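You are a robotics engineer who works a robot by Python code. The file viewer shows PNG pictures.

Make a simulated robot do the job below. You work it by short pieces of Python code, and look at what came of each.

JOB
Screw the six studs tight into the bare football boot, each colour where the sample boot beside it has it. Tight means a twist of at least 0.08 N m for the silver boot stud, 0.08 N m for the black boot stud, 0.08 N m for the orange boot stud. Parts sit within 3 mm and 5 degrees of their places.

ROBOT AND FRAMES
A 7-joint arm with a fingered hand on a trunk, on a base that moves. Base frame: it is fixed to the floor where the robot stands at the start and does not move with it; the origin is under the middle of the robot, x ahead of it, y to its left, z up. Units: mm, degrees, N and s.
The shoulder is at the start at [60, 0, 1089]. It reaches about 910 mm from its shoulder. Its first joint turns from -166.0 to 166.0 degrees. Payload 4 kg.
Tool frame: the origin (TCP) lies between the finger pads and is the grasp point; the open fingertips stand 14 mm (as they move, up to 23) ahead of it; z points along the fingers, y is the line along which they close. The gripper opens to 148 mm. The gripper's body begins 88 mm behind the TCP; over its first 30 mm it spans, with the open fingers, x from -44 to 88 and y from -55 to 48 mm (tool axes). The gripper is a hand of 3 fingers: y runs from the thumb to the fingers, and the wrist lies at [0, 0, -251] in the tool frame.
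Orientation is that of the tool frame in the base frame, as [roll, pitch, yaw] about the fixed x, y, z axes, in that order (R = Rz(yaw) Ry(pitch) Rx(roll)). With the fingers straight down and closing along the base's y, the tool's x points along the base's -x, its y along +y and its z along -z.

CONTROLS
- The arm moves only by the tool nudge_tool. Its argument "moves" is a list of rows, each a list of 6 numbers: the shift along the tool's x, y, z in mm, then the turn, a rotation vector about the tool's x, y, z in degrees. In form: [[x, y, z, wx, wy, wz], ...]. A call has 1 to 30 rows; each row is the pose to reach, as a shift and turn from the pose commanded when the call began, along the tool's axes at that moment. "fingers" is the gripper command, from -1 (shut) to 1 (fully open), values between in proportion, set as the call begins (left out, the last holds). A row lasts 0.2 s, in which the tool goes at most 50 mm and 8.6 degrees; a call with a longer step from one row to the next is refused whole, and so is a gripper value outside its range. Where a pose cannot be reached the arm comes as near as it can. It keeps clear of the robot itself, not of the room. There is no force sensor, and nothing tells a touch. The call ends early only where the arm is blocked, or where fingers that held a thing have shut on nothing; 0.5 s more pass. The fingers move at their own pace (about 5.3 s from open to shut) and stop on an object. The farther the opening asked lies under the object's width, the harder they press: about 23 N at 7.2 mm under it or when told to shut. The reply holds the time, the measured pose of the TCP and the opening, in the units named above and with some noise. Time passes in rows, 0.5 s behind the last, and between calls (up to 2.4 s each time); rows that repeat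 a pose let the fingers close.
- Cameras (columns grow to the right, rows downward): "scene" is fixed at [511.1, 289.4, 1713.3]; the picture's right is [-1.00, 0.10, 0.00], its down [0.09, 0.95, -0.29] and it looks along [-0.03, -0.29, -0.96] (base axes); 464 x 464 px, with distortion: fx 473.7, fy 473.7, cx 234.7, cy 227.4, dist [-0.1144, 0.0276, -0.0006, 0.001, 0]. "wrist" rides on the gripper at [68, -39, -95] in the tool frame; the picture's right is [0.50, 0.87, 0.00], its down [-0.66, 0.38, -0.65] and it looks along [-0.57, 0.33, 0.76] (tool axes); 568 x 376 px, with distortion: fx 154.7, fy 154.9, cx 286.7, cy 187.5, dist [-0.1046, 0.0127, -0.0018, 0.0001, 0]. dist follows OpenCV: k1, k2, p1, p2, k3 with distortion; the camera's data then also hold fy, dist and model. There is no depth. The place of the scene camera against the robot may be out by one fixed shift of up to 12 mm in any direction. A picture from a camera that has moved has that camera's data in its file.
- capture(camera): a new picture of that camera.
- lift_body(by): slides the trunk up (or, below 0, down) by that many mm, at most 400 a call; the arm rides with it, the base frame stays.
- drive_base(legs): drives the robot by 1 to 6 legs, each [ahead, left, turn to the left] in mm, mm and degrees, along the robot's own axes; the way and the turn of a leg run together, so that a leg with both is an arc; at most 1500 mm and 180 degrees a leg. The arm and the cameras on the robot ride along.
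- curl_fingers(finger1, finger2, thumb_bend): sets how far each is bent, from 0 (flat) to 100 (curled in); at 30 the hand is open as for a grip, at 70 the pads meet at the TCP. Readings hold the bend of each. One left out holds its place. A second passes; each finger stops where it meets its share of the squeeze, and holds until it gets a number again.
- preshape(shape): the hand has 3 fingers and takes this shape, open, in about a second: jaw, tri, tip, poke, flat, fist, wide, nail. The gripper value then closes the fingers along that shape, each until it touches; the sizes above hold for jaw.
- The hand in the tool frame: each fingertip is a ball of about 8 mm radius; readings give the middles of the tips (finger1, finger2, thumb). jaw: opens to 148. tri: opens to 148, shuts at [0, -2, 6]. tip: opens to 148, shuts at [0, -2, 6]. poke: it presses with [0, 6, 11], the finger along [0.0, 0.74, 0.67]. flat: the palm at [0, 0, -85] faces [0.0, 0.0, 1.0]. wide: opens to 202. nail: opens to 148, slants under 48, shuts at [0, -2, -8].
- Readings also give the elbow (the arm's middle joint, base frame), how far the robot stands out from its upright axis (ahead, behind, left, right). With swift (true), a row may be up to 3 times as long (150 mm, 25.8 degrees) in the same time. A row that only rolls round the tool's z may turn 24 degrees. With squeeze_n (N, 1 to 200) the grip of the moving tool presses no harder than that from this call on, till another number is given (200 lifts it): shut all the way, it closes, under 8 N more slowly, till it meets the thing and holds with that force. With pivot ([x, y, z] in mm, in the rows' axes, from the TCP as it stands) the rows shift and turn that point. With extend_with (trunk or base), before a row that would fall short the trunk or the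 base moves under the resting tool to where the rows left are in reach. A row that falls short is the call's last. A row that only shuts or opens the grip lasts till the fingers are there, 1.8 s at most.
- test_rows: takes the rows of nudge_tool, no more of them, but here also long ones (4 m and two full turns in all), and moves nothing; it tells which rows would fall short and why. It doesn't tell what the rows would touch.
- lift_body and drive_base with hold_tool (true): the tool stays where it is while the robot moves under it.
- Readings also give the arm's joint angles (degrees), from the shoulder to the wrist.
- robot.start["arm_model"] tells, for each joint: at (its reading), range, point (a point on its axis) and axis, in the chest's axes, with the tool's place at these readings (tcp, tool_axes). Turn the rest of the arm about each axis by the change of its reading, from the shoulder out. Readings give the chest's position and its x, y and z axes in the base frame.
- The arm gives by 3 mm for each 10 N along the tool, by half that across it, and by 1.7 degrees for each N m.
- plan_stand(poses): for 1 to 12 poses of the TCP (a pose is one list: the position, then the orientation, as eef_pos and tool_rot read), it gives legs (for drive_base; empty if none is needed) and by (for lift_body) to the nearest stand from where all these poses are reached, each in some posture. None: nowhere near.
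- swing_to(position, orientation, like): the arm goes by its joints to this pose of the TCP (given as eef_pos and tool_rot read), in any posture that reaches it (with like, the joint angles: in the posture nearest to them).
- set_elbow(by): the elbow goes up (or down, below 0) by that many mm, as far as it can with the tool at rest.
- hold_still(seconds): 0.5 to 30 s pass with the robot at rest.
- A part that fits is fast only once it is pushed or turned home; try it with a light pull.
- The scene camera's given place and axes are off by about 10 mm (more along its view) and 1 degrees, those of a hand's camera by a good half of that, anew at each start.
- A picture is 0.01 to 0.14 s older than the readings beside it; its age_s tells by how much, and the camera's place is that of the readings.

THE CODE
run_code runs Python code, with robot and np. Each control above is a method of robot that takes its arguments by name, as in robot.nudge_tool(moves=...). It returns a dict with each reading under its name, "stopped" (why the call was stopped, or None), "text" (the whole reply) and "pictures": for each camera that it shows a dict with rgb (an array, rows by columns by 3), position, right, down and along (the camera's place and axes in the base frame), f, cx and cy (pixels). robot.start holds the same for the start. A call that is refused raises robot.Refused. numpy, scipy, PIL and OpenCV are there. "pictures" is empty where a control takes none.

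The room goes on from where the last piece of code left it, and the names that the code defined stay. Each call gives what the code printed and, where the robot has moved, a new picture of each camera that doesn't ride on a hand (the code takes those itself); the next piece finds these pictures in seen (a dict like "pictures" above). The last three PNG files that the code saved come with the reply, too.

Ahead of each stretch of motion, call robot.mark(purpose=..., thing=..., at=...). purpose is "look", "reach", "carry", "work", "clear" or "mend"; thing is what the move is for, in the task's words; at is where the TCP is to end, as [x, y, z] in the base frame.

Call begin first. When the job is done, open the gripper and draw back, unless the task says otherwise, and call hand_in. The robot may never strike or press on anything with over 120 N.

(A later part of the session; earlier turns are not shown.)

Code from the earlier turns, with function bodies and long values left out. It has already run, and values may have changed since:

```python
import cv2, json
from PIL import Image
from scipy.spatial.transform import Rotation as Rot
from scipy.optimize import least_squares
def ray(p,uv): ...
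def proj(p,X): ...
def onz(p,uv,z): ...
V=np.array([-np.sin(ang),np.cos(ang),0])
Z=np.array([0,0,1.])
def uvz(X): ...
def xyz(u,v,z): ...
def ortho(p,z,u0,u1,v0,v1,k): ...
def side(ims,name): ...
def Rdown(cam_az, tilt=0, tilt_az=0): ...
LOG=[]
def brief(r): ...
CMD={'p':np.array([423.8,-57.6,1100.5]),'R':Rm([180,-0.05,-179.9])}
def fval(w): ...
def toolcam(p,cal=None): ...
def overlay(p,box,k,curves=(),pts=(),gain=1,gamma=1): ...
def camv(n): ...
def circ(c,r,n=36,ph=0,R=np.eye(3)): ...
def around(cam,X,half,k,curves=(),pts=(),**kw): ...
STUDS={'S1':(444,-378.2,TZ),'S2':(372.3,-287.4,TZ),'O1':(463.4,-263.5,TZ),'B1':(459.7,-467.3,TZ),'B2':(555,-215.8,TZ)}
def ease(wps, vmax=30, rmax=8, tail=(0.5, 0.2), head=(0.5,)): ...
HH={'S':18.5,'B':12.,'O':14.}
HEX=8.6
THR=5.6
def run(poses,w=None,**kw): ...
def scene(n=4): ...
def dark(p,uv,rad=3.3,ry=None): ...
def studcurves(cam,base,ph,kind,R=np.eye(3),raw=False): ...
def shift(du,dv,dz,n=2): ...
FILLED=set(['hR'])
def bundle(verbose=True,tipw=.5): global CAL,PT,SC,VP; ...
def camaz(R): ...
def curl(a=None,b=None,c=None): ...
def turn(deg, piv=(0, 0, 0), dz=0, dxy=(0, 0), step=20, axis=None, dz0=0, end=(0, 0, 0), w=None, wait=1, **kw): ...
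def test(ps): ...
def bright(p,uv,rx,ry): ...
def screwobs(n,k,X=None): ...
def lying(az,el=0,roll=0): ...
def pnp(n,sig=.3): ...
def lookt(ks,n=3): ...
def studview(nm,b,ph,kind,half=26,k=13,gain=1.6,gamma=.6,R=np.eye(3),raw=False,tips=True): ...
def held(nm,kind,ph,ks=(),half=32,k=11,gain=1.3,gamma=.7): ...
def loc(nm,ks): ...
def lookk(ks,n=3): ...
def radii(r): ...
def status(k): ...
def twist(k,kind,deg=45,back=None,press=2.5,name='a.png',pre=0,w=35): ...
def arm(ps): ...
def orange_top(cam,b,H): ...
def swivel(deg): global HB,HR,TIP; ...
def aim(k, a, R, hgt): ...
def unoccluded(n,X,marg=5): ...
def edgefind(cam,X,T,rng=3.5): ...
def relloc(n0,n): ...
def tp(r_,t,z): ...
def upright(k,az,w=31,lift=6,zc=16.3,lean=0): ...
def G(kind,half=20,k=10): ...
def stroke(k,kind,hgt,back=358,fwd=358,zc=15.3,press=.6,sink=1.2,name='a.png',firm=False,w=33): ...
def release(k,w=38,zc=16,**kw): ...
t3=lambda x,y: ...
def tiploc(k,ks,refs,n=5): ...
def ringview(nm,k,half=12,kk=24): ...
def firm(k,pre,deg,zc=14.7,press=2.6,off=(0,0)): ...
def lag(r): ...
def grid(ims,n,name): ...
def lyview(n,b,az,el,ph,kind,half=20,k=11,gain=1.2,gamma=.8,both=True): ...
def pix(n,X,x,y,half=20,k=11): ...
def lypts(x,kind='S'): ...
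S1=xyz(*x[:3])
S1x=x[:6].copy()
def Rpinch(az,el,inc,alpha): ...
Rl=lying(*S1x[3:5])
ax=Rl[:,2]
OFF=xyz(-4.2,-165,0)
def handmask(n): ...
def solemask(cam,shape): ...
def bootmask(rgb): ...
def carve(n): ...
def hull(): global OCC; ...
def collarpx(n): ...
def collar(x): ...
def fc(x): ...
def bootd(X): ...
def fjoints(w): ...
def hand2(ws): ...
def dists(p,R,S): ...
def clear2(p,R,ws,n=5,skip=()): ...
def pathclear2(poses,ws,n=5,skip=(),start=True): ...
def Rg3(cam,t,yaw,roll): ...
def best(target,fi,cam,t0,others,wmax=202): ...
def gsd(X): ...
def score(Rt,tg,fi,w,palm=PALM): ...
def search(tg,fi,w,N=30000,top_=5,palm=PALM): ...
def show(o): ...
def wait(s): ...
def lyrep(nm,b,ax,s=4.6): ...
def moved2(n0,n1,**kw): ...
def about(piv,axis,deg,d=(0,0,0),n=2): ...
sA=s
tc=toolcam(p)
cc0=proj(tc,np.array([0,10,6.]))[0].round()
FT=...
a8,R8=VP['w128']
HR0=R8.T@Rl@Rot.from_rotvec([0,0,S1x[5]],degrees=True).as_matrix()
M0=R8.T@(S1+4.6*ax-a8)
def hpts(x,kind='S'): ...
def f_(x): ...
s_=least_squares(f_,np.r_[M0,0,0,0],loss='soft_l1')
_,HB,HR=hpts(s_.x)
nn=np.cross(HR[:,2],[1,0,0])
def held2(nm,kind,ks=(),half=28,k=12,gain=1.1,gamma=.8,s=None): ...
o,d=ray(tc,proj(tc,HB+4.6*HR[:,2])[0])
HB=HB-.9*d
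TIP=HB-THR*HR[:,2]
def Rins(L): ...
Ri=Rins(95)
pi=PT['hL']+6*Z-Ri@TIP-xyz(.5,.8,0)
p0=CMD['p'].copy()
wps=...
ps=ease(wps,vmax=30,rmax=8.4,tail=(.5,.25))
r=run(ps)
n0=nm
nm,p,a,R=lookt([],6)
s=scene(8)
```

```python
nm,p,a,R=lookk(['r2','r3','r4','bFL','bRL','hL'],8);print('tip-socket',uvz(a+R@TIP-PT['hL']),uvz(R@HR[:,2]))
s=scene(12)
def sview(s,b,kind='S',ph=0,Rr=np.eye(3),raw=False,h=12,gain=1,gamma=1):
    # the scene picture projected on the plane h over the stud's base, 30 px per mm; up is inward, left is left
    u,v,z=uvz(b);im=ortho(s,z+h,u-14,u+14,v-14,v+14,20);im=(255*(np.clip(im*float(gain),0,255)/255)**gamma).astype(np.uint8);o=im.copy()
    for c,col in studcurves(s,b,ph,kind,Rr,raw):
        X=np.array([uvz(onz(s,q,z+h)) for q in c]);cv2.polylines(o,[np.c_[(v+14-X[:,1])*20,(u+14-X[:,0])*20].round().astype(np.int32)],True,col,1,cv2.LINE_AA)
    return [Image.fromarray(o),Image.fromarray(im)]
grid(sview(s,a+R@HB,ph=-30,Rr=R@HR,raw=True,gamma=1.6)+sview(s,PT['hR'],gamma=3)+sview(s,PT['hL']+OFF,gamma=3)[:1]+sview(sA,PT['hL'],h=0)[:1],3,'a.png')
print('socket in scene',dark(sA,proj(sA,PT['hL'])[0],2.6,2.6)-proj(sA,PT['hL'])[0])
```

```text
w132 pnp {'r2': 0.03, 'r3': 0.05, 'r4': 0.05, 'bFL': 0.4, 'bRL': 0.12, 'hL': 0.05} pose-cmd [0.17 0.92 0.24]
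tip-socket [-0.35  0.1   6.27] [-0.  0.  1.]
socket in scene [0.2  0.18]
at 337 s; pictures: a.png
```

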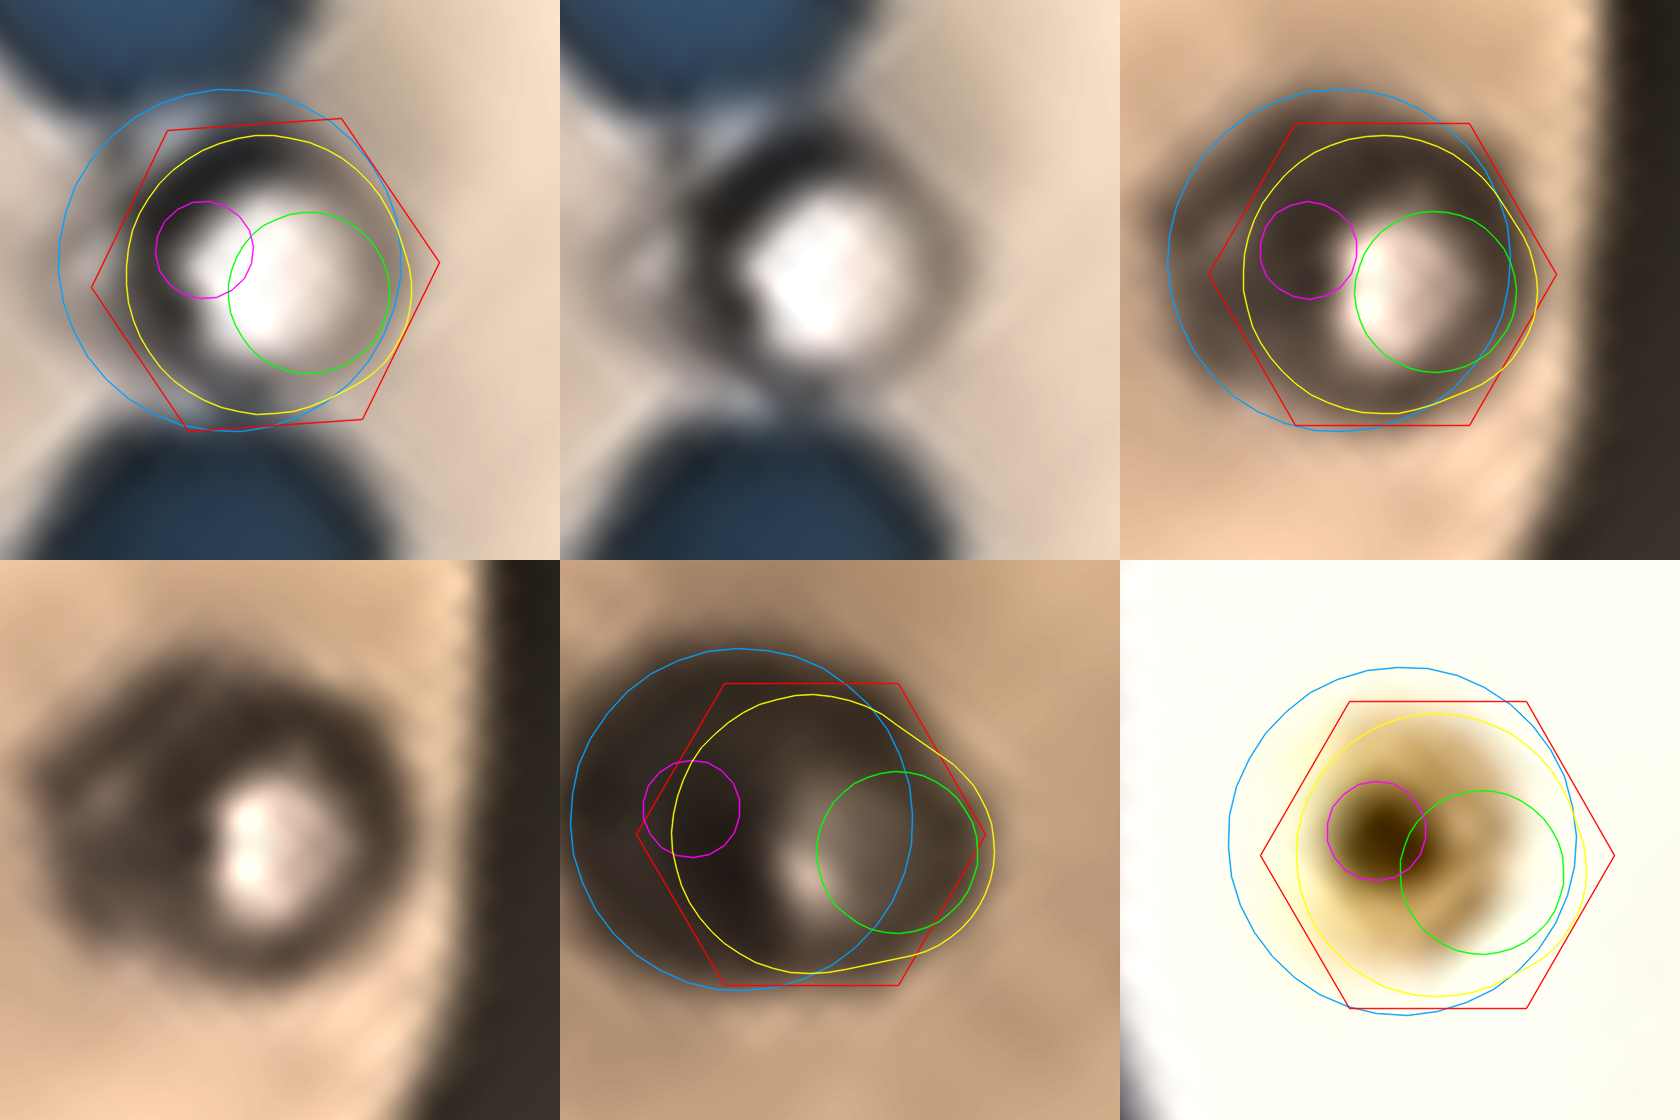

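```python
def hlook():
    nm,p,a,R=lookk(['r2','r3','r4','bFL','bRL'],8);a,R=relloc('w132',nm);print('tip-socket',uvz(a+R@TIP-PT['hL']),uvz(R@HR[:,2]));return nm,a,R
r=run([(CMD['p']+xyz(.1,0,-3.4),CMD['R'].copy()),(CMD['p']+xyz(.1,0,-5.2),CMD['R'].copy())])
nm,a,R=hlook();moved2('w132',nm,stud=(306,188));s2_=scene(12)
side(held2(nm,'S',['hL'],half=24,k=16),'b.png');side(sview(s2_,a+R@HB,ph=-30,Rr=R@HR,raw=True,gamma=1.6)+sview(s2_,PT['hL']+(uvz(a+R@HB)[2]-930.4)*Z,gamma=1.6)[:1],'c.png')
```

```text
t 337.7 uvz [ 514.56 -235.74  936.3 ] rot [124.1, 4.8, 43.3] w 82.9 q [-97.0, 64.9, -72.0, 124.5, 8.0, 25.9, 79.3] stop None
   meas-cmd [ 0.69  1.32 -1.29] fk-cmd [ 2.67  1.43 -0.23] [-0.01  0.03  0.06] tips [[14.8, 8.7, 6.9], [-15.2, 9.5, 7.9], [0.2, -87.6, 3.9]] chest [77.3, 49.3, 1090.0]
w133 pnp {'r2': 0.22, 'r3': 0.11, 'r4': 0.06, 'bFL': 0.33, 'bRL': 0.29} pose-cmd [ 1.63  0.82 -0.52]
relloc 66 edge pts, med 0.08 pose-cmd [1.7  1.28 0.1 ]
tip-socket [1.26 0.46 0.95] [-0.  0.  1.]
moved {'f1dip': [0.13, 0.03, 0.97], 'f2dip': [0.0, 0.0, 1.0], 'stud': [0.0, 0.0, 1.0]}
at 338 s; pictures: scene, b.png, c.png
```

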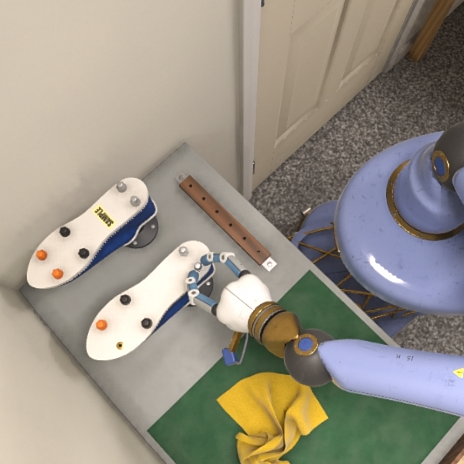

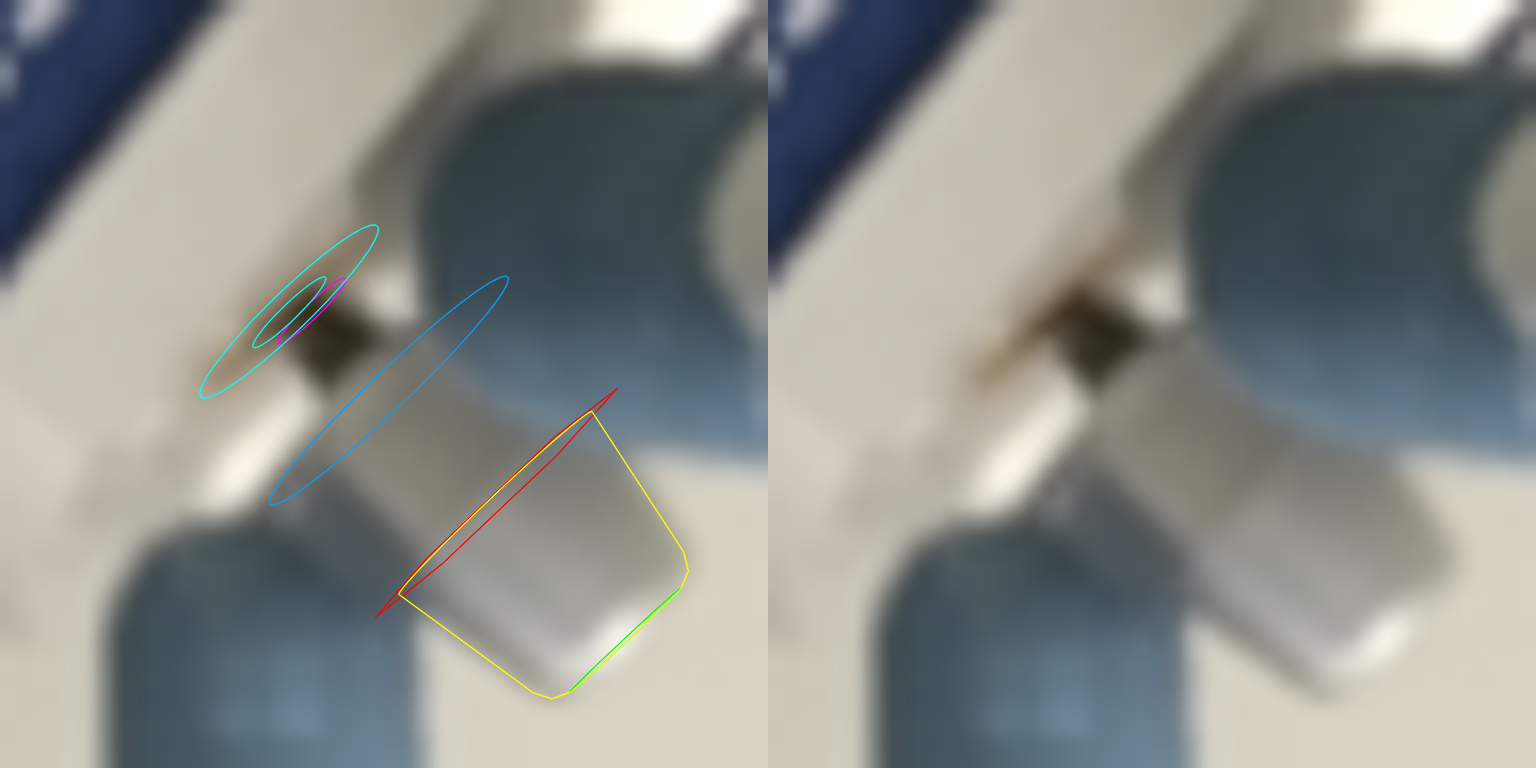

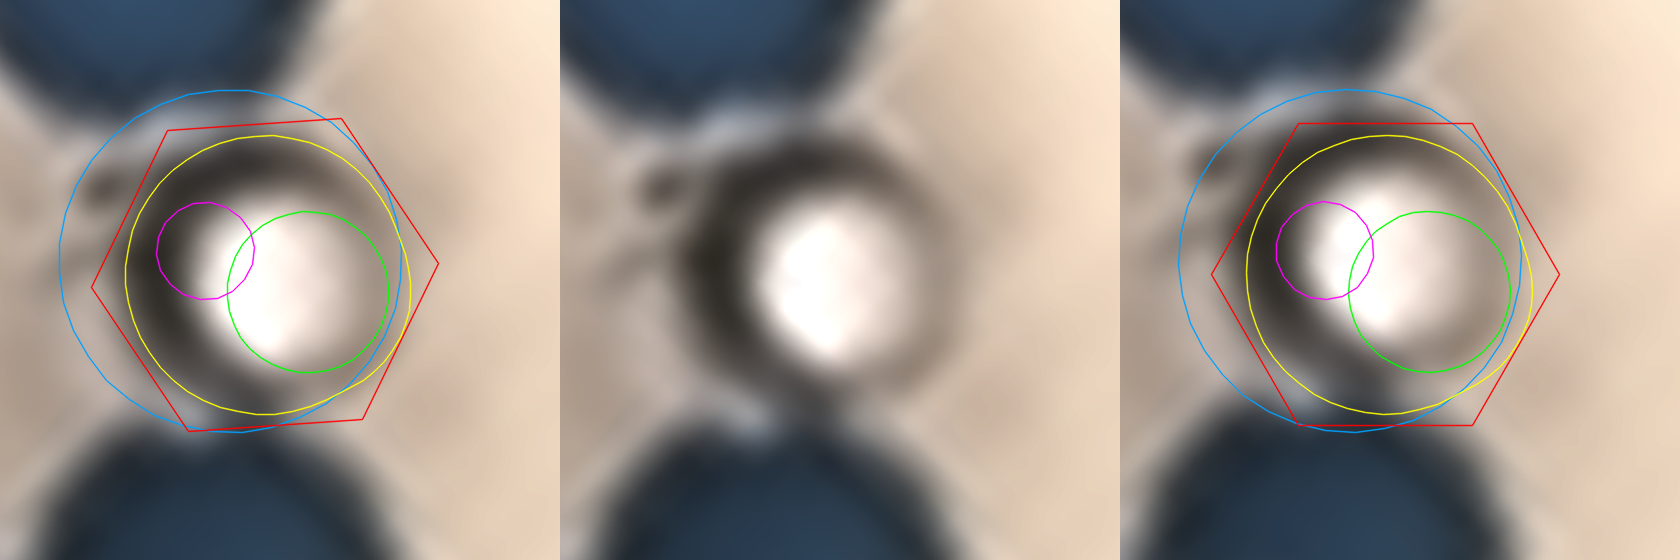

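```python
r=run(shift(-1.4,-.6,-.3,1))
nm,a,R=hlook();moved2('w133',nm,stud=(306,188));s2_=scene(12)
side(held2(nm,'S',['hL'],half=24,k=12)+sview(s2_,PT['hL']+(uvz(a+R@HB)[2]-930.4)*Z,gamma=1.6)[:1],'a.png')
```

```text
t 338.2 uvz [ 512.06 -236.31  938.6 ] rot [124.1, 4.8, 43.4] w 82.9 q [-97.1, 64.6, -72.2, 125.0, 7.9, 25.7, 79.1] stop None
   meas-cmd [-0.41  1.34  1.31] fk-cmd [1.23 0.83 1.23] [ 0.07  0.09 -0.03] tips [[14.8, 8.7, 6.9], [-15.2, 9.5, 7.9], [0.2, -87.6, 3.9]] chest [77.3, 49.2, 1090.0]
w134 pnp {'r2': 0.21, 'r3': 0.07, 'r4': 0.04, 'bFL': 0.5, 'bRL': 0.14} pose-cmd [1.15 1.34 0.89]
relloc 67 edge pts, med 0.07 pose-cmd [1.24 1.48 0.56]
tip-socket [-0.58  0.06  1.11] [-0.  0.  1.]
moved {'f1dip': [0.0, 0.07, 0.99], 'f2dip': [0.0, 0.0, 1.0], 'stud': [0.0, 0.0, 1.0]}
at 338 s; pictures: scene, a.png
```

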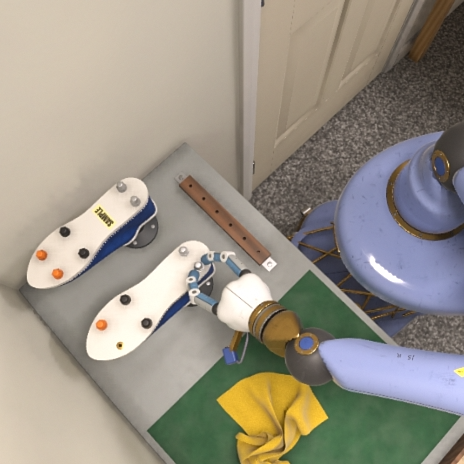

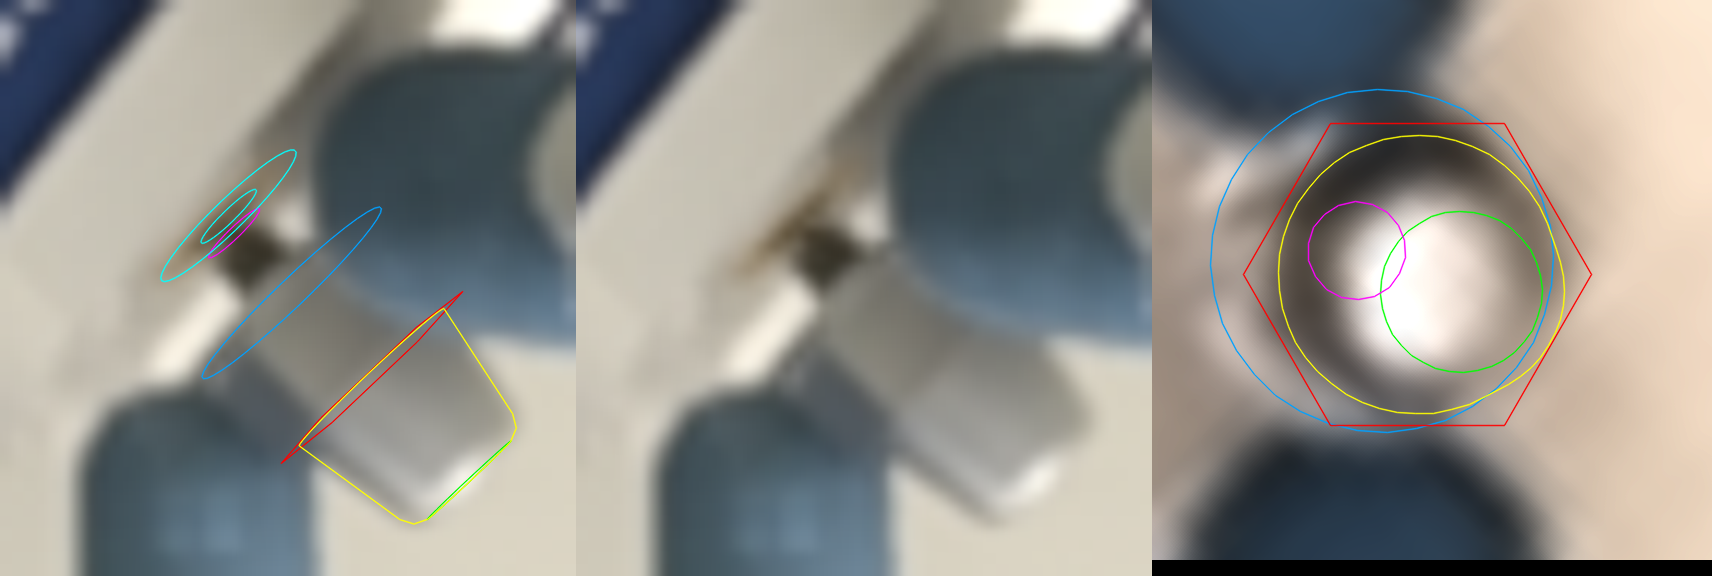

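```python
r=run(shift(-.1,-.1,-3.0,3))
nm,a,R=hlook();moved2('w134',nm,stud=(306,188));s2_=scene(12)
side(held2(nm,'S',['hL'],half=24,k=14)+sview(s2_,PT['hL']+(uvz(a+R@HB)[2]-930.4)*Z,gamma=1.6)[:1],'b.png')
```

```text
t 339.3 uvz [ 513.77 -236.9   935.  ] rot [124.0, 4.6, 43.4] w 84.7 q [-96.9, 65.1, -71.8, 124.9, 8.2, 25.3, 79.5] stop None
   meas-cmd [1.4  0.86 0.71] fk-cmd [2.3  0.99 1.15] [-0.06 -0.18 -0.01] tips [[15.8, 11.6, 6.1], [-15.2, 9.5, 7.9], [0.2, -87.6, 3.9]] chest [77.0, 49.4, 1090.0]
w135 pnp {'r2': 0.18, 'r3': 0.08, 'r4': 0.09, 'bFL': 0.54, 'bRL': 0.2} pose-cmd [1.49 1.25 0.45]
relloc 66 edge pts, med 0.09 pose-cmd [1.76 2.74 0.66]
tip-socket [-0.15  1.2  -1.74] [-0.    0.01  1.  ]
moved {'f1dip': [1.77, 1.4, 0.96], 'f2dip': [0.33, -0.07, 0.99], 'stud': [0.87, 1.1, 0.95]}
at 339 s; pictures: scene, b.png
```

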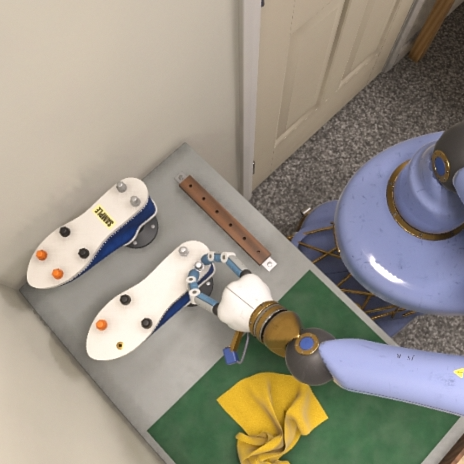

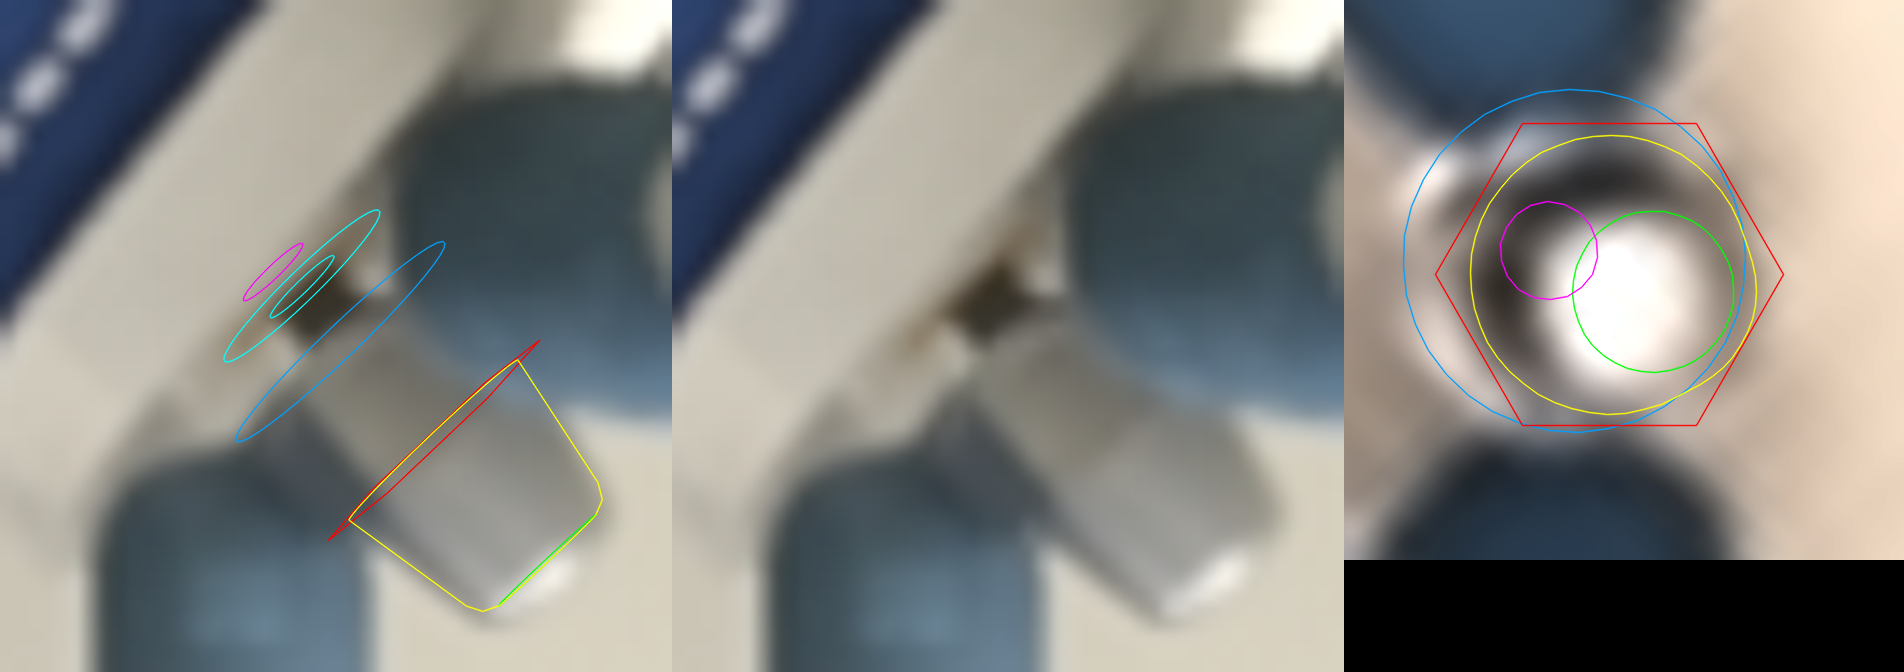

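```python
ps=about([0,10,7],V,-2.0,(.3,.1,-1.3))
print([uvz(ps[-1][0]+ps[-1][1]@np.array(t)-CMD['p']-CMD['R']@np.array(t)) for t in LOG[-1]['fingertips']])
r=run(ps)
nm,a,R=hlook();moved2('w135',nm,stud=(306,188));s2_=scene(12)
side(held2(nm,'S',['hL'],half=24,k=14)+sview(s2_,PT['hL']+4.4*Z,gamma=1.6)[:1],'c.png')
side(studview(nm,PT['hL']+3.8*Z,4,'S',half=24,k=14,gain=1.1,gamma=.8,tips=False),'a.png')
```

```text
[array([ 0.27,  0.1 , -0.75]), array([ 0.3 ,  0.1 , -1.83]), array([ 3.06,  0.1 , -1.64])]
t 340.2 uvz [ 514.03 -236.08  934.3 ] rot [123.8, 2.6, 43.4] w 85.2 q [-97.5, 65.2, -71.9, 126.0, 9.1, 23.5, 80.5] stop None
   meas-cmd [1.21 1.57 1.35] fk-cmd [1.46 1.68 1.27] [ 0.03 -0.18  0.1 ] tips [[16.7, 10.6, 6.6], [-14.8, 10.7, 8.6], [0.2, -87.6, 3.9]] chest [76.7, 49.3, 1090.0]
w136 pnp {'r2': 0.14, 'r3': 0.05, 'r4': 0.11, 'bFL': 0.35, 'bRL': 0.3} pose-cmd [0.86 1.57 1.39]
relloc 66 edge pts, med 0.08 pose-cmd [1.04 2.05 1.29]
tip-socket [-0.23  0.6  -2.4 ] [-0.03  0.01  1.  ]
moved {'f1dip': [0.83, -0.26, 0.93], 'f2dip': [0.97, -0.67, 0.98], 'stud': [0.77, -0.03, 0.96]}
at 340 s; pictures: scene, c.png, a.png
```

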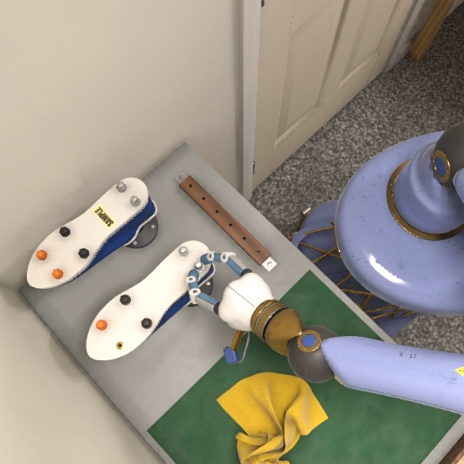

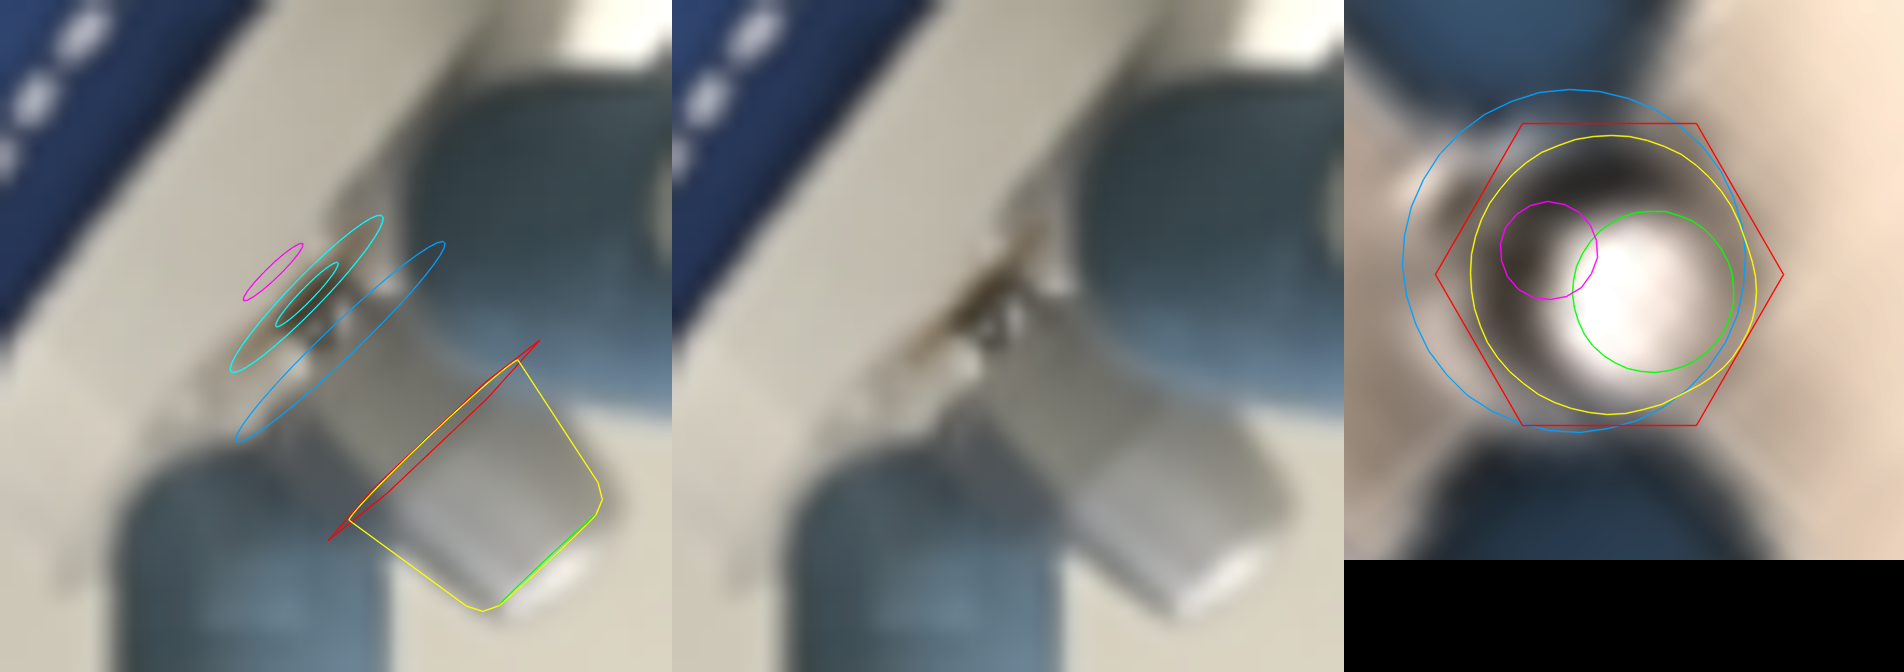

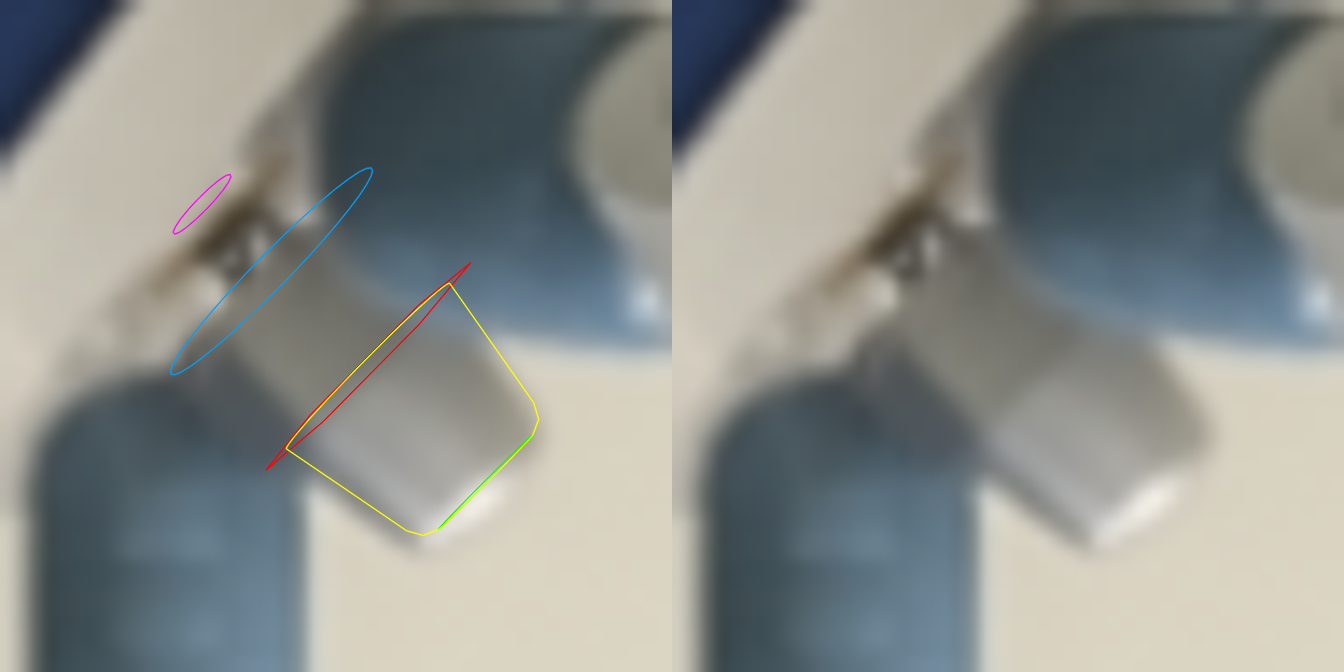

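```python
r=curl(61,61)
nm,a,R=hlook();s2_=scene(12)
side(studview(nm,PT['hL']+3.8*Z,4,'S',half=28,k=12,gain=1.1,gamma=.8,tips=False)+sview(s2_,PT['hL']+3.8*Z,gamma=1.6)[:1],'b.png')
```

```text
t 341.5 uvz [ 514.04 -237.36  932.5 ] rot [124.2, 2.5, 43.4] w 88.5 q [-97.3, 65.1, -71.8, 126.0, 9.2, 23.3, 80.4] stop None
   tips [[20.0, 12.5, 7.3], [-18.3, 12.6, 9.0], [0.2, -87.6, 3.9]] r [23.6, 22.2, 87.6] [61.0, 61.0, 31.0]
w137 pnp {'r2': 0.12, 'r3': 0.06, 'r4': 0.08, 'bFL': 0.44, 'bRL': 0.23} pose-cmd [ 1.48  0.63 -0.4 ]
relloc 61 edge pts, med 0.06 pose-cmd [ 1.24  1.39 -0.32]
tip-socket [ 0.03 -0.02 -4.07] [-0.04  0.    1.  ]
at 341 s; pictures: scene, b.png
```

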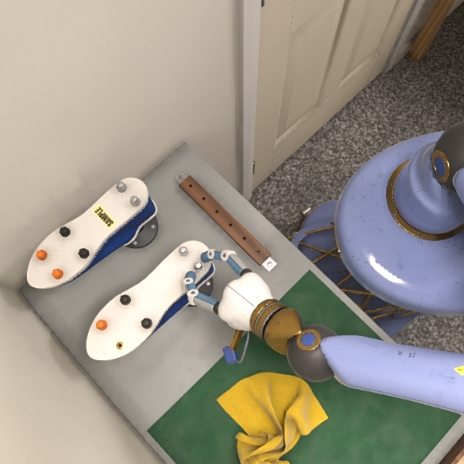

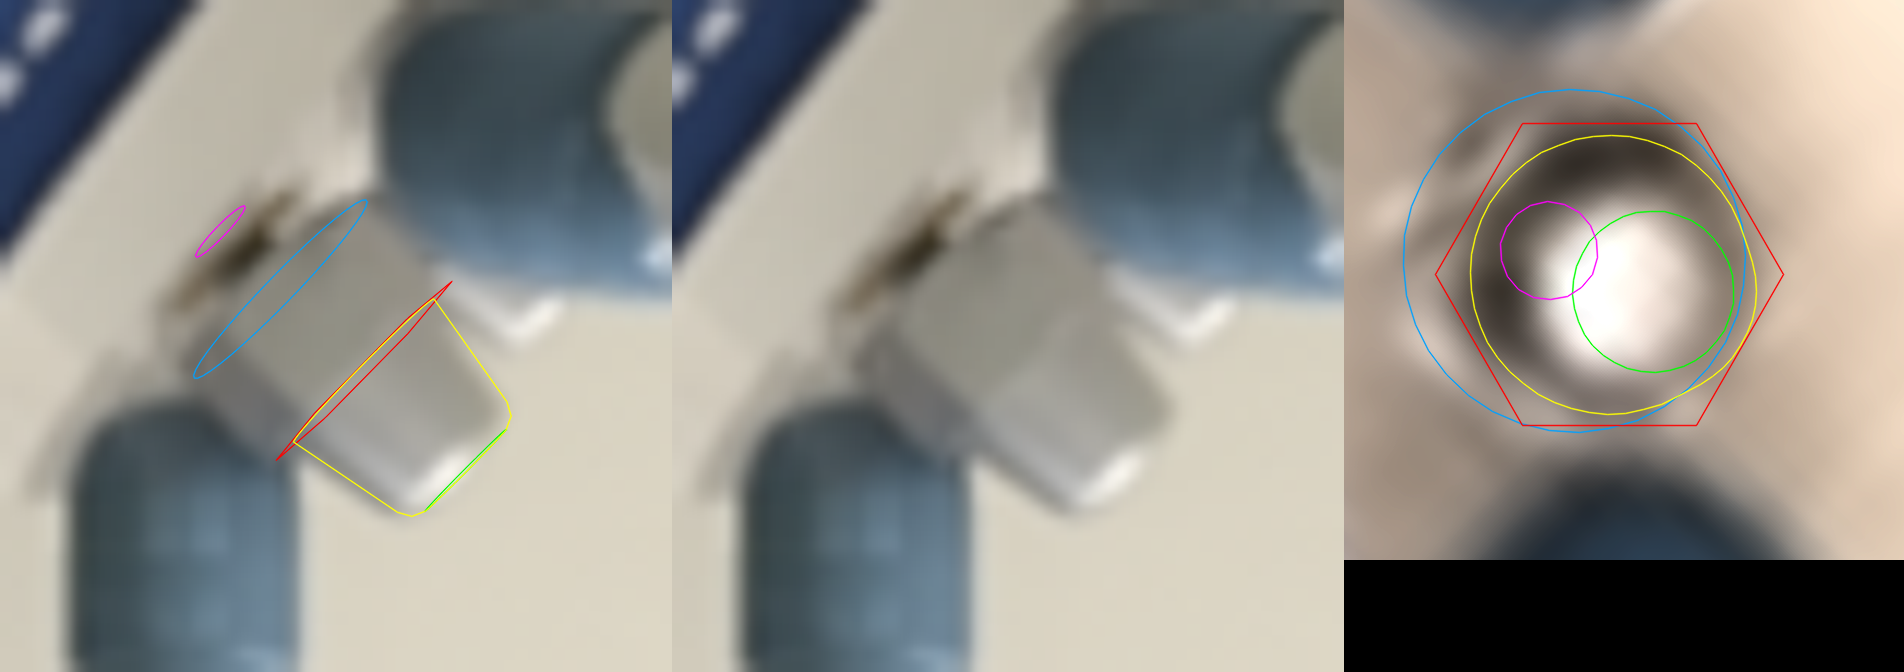

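```python
k='hL';robot.mark(purpose='work',thing='silver boot stud',at=list(PT[k]+16*Z))
p0=CMD['p'].copy();R0=CMD['R'].copy();Ru=Rdown(45);tg=PT[k]+35*Z-xyz(.8,.5,0);piv=np.array([0,12.,7])
c0=p0+R0@piv;c1=tg+Ru@piv;rv=Rot.from_matrix(R0.T@Ru).as_rotvec();ps=[(p0+3*Z,R0)]
for f in np.cumsum([.5,1,1,1,1,1,1,1,.5])/8:
    R_=R0@Rot.from_rotvec(rv*f).as_matrix();ps.append((c0+3*Z+(c1-c0-3*Z)*f-R_@piv,R_))
FILLED.add('hL');print(pathclear2(ps,[30,30,110]),np.degrees(np.linalg.norm(rv))/8);arm(ps);assert test(ps)
r=run(ps,w=30)
nm=status(k)
side(studview(nm,PT[k]+3.6*Z,4,'S',half=28,k=11,gain=1.2,gamma=.9),'a.png')
```

```text
[(0.4, 'bare', 'f1 3.0', 0), (1.5, 'studs', 'f1 3.0', 0), (52.9, 'bare stand', 'th 3.0', 0), (91.1, 'table', 'th 3.0', 0), (117.0, 'rack', 'th 3.0', 0)] 7.09050148436858
4 [-82.  36. -66. 124.   6.  28.  60.] 0.0 elbow [ 314.   75. 1353.] wrist [ 502. -111. 1162.]
9 [-46.  28. -46. 108.  24.  54.  26.] 0.0 elbow [ 318.  -48. 1377.] wrist [ 515. -252. 1216.]
every row is in reach
fingertips at the last pose, as now bent (base frame): [[582.0, 131.0, 958.0], [559.0, 101.0, 956.0], [489.0, 175.0, 961.0]]
t 343.9 uvz [ 516.55 -250.95  964.2 ] rot [179.9, 0.1, 53.5] w 30.4 q [-44.1, 27.0, -42.7, 107.6, 22.1, 54.0, 27.7] stop None
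   meas-cmd [ 1.54  0.59 -1.18] fk-cmd [ 2.74  0.58 -0.88] [-0.16  0.15  0.29] tips [[20.3, 12.1, 6.4], [-20.0, 11.1, 5.4], [0.1, -23.0, 5.8]] chest [77.5, 49.2, 1090.0]
w138 locate {'r6': 0.03} pose-cmd [ 2.56  0.43 -1.08] [-0.27  0.07  0.28]
tcp-socket [ 1.76 -0.07 33.92] 45.28517866967465 windup,r,z (-0.7, 23.2, 5.9)
at 344 s; pictures: scene, a.png
```

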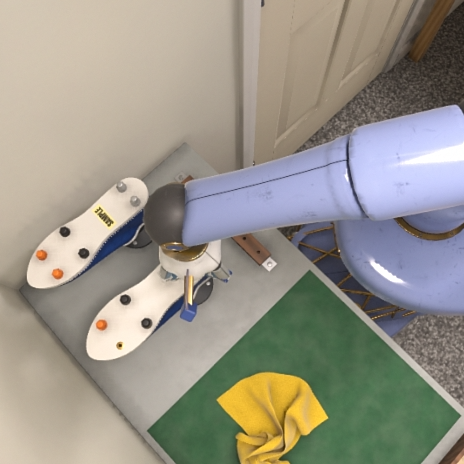

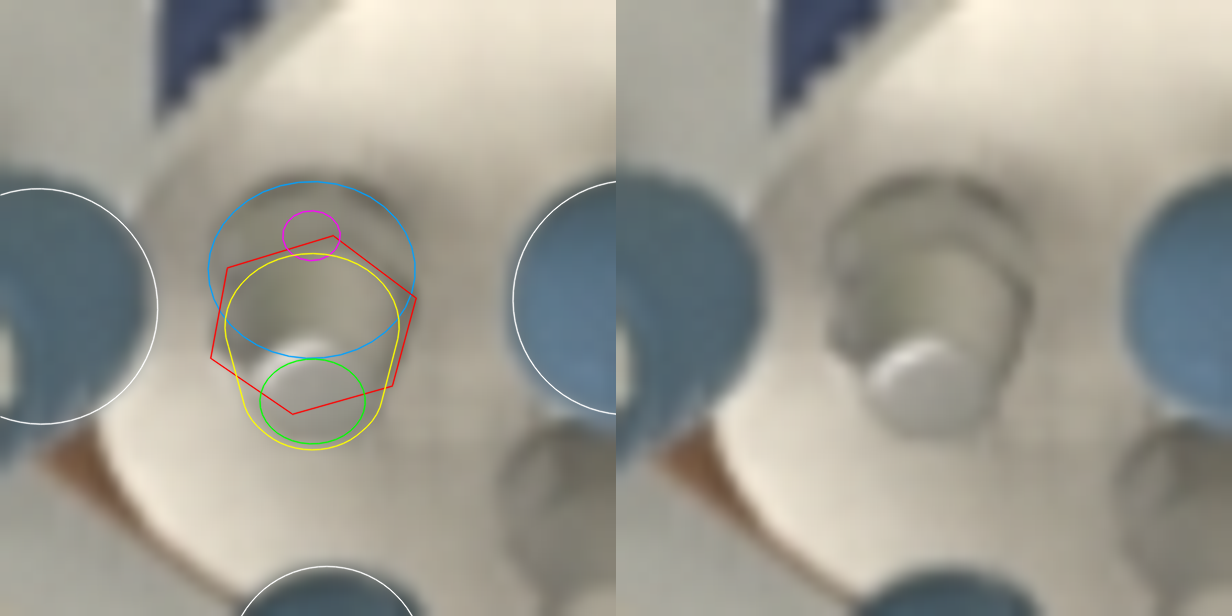

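```python
def wind(k,deg,zc,ztop=34,dxy=(0,0),w=None,pre=0,**kw):
    # anticlockwise by deg, above the neighbouring stud, then down to zc
    p0,R0=CMD['p'].copy(),CMD['R'].copy();z0=p0[2]-PT[k][2];seq=[(0,z0,0)]*pre;a0=0
    if z0<ztop-3:seq+=[(0,z0+.4*(ztop-z0),0),(8,ztop,0)];a0=8
    else:ztop=z0;seq+=[(8,ztop,0)];a0=8
    n=int(np.ceil((deg-a0-12)/23.9));seq+=[(a0+(deg-a0-12)*(i+1)/n,ztop,0) for i in range(n)]
    seq+=[(deg-4,zc+.6*(ztop-zc),.6),(deg,zc+.2*(ztop-zc),1),(deg,zc,1)]
    rows=[[float(t) for t in np.r_[R0.T@xyz(dxy[0]*g,dxy[1]*g,z-z0),0,0,-t_]] for t_,z,g in seq]
    t=robot.test_rows(moves=rows)['text'];assert t.startswith('every row'),t
    if w is not None:kw['fingers']=fval(w)
    r=robot.nudge_tool(moves=rows,**kw)
    CMD['p']=p0+xyz(*dxy,zc-z0);CMD['R']=R0@Rot.from_rotvec([0,0,-deg],degrees=True).as_matrix();r['cmd']=(CMD['p'].copy(),CMD['R'].copy());r.pop('pictures',None);brief(r);print('  ',r['fingertips'])
    assert not r['stopped'],r['text']
    return r
wind(k,199,16.3,w=28)
n0=status(k);e=uvz(VP[n0][0]-PT[k])
side(studview(n0,PT[k]+3.6*Z,4,'S',half=28,k=11,gain=1.2,gamma=.9),'b.png')
assert 14.8<e[2]<17.8 and np.hypot(*e[:2])<2.2
r=turn(356,w=8,wait=3,dz0=-.9,dz=-1.2,dxy=-.6*e[:2],step=21)
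nm=status(k)
side(studview(n0,PT[k]+3.6*Z,4,'S',**G('S'))+studview(nm,PT[k]+2.4*Z,8,'S',**G('S')),'c.png')
```

```text
t 346.7 uvz [ 516.91 -250.98  944.8 ] rot [179.9, -0.2, -107.8] w 29.6 q [-12.0, 23.3, -2.5, 108.5, 1.2, 48.4, -153.2] stop None
   [[19.1, 12.0, 5.8], [-18.2, 11.2, 5.9], [0.0, -22.1, 5.1]]
w139 locate {'r4': 0.04, 'r5': 0.07, 'r6': 0.04} pose-cmd [ 2.11  0.42 -2.15] [ 0.06  0.25 -0.19]
tcp-socket [ 1.31 -0.08 14.15] 243.80997862449902 windup,r,z (-0.2, 22.0, 5.6)
Traceback (most recent call last):
  File "code187", line 18, in <module>
    assert 14.8<e[2]<17.8 and np.hypot(*e[:2])<2.2
           ^^^^^^^^^^^^^^^^^^^^^^^^^^^^^^^^^^^^^^^
AssertionError
at 347 s; pictures: scene, b.png
```

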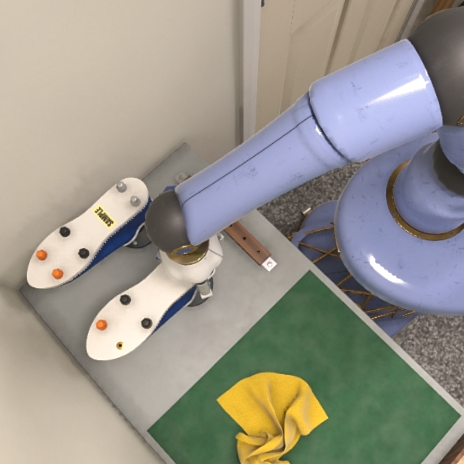

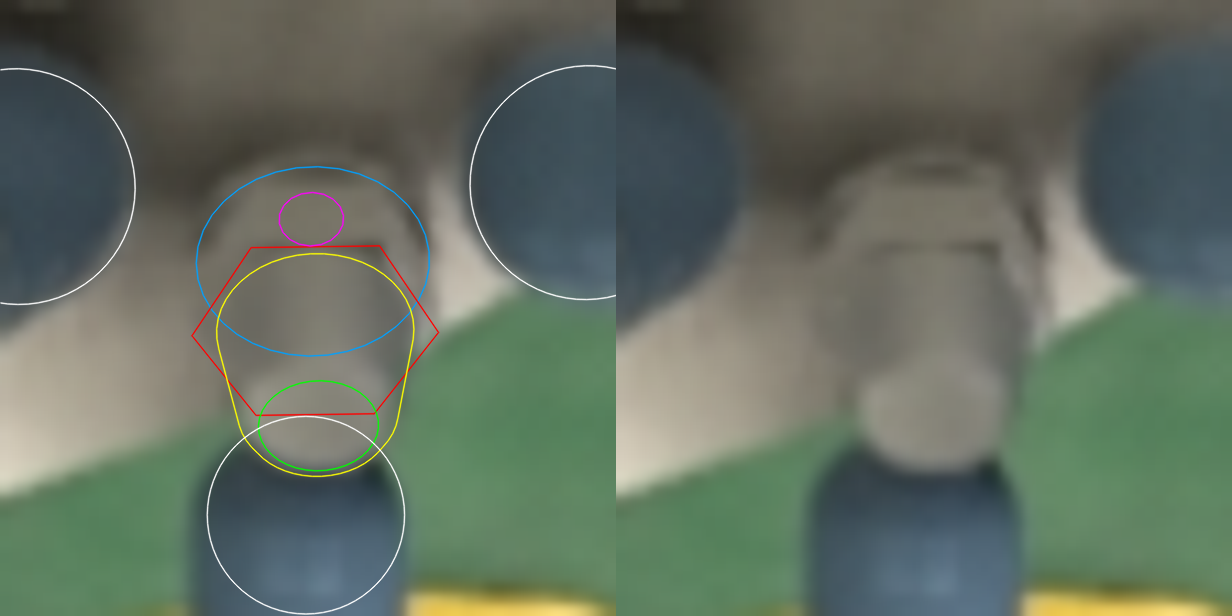

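```python
r=turn(356,w=8,wait=3,dz0=-1.7,dz=-.6,dxy=-.5*e[:2],step=21)
nm=status(k)
side(studview(n0,PT[k]+3.6*Z,4,'S',**G('S'))+studview(nm,PT[k]+2.4*Z,8,'S',**G('S')),'c.png')
```

```text
t 352.1 uvz [ 514.81 -250.09  945.6 ] rot [-179.8, 0.3, -103.8] w 19.2 q [-63.5, 51.3, -77.8, 109.4, 55.3, 68.7, 159.0] stop None
   fk-cmd [0.52 0.81 0.73] [ 0.08 -0.3  -0.18] tips [[12.9, 8.0, 5.1], [-13.1, 5.1, 4.3], [0.3, -14.3, 3.6]] [67.0, 67.0, 65.0]
w140 locate {'r4': 0.04, 'r5': 0.07, 'r6': 0.07, 'tL': 0.04} pose-cmd [0.65 0.8  1.55] [-0.03 -0.52  0.85]
tcp-socket [-0.8   0.34 15.55] 248.85139200260744 windup,r,z (-3.8, 14.5, 4.3)
at 352 s; pictures: scene, c.png
```

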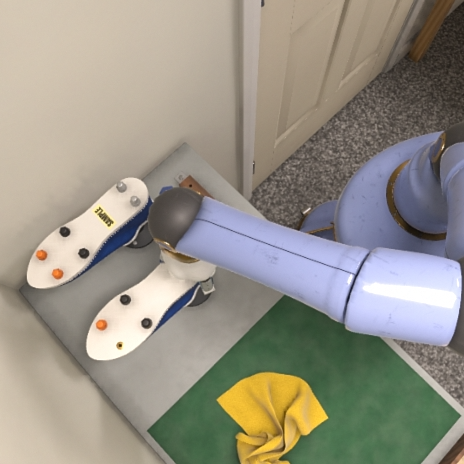

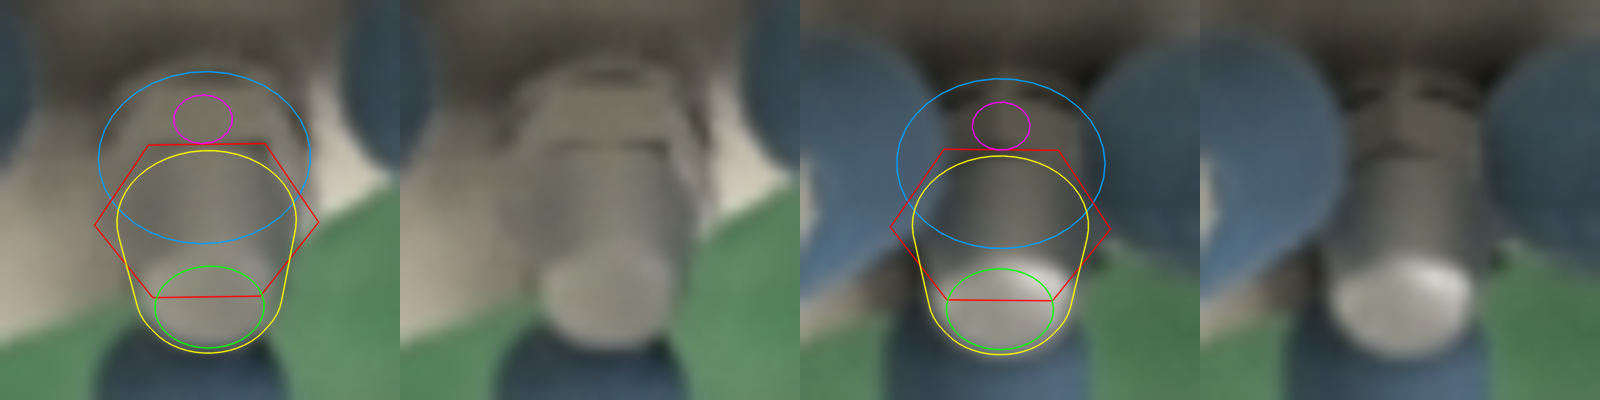

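```python
release(k,33,15.5)
wind(k,358,16.6)
n1=status(k);e=uvz(VP[n1][0]-PT[k])
side(studview(n0,PT[k]+3.6*Z,4,'S',**G('S'))+studview(n1,PT[k]+2.4*Z,38,'S',**G('S')),'a.png')
```

```text
t 353.1 uvz [ 514.03 -251.39  945.5 ] rot [-180.0, 0.2, -103.5] w 31.9 q [-63.5, 51.2, -77.8, 109.5, 55.1, 68.7, 158.7] stop None
   meas-cmd [-0.31  0.11 -0.38] fk-cmd [-0.76  0.58 -0.69] [ 0.13 -0.17  0.11] tips [[19.2, 11.0, 4.9], [-20.7, 8.7, 5.0], [-0.1, -23.4, 5.0]] chest [76.7, 49.0, 1089.1]
t 357.5 uvz [ 513.76 -250.28  946.5 ] rot [180.0, -0.1, -105.8] w 34.3 q [-13.6, 22.7, -4.4, 109.1, 2.2, 48.5, -156.0] stop None
   [[20.5, 13.6, 5.7], [-20.8, 11.8, 6.3], [-0.4, -24.9, 4.8]]
w141 locate {'r4': 0.08, 'r5': 0.02, 'r6': 0.12} pose-cmd [ 0.08  1.9  -0.35] [ 0.    0.23 -0.17]
tcp-socket [-1.37  1.44 16.25] 245.82705215343938 windup,r,z (-1.0, 24.5, 5.6)
at 357 s; pictures: scene, a.png
```

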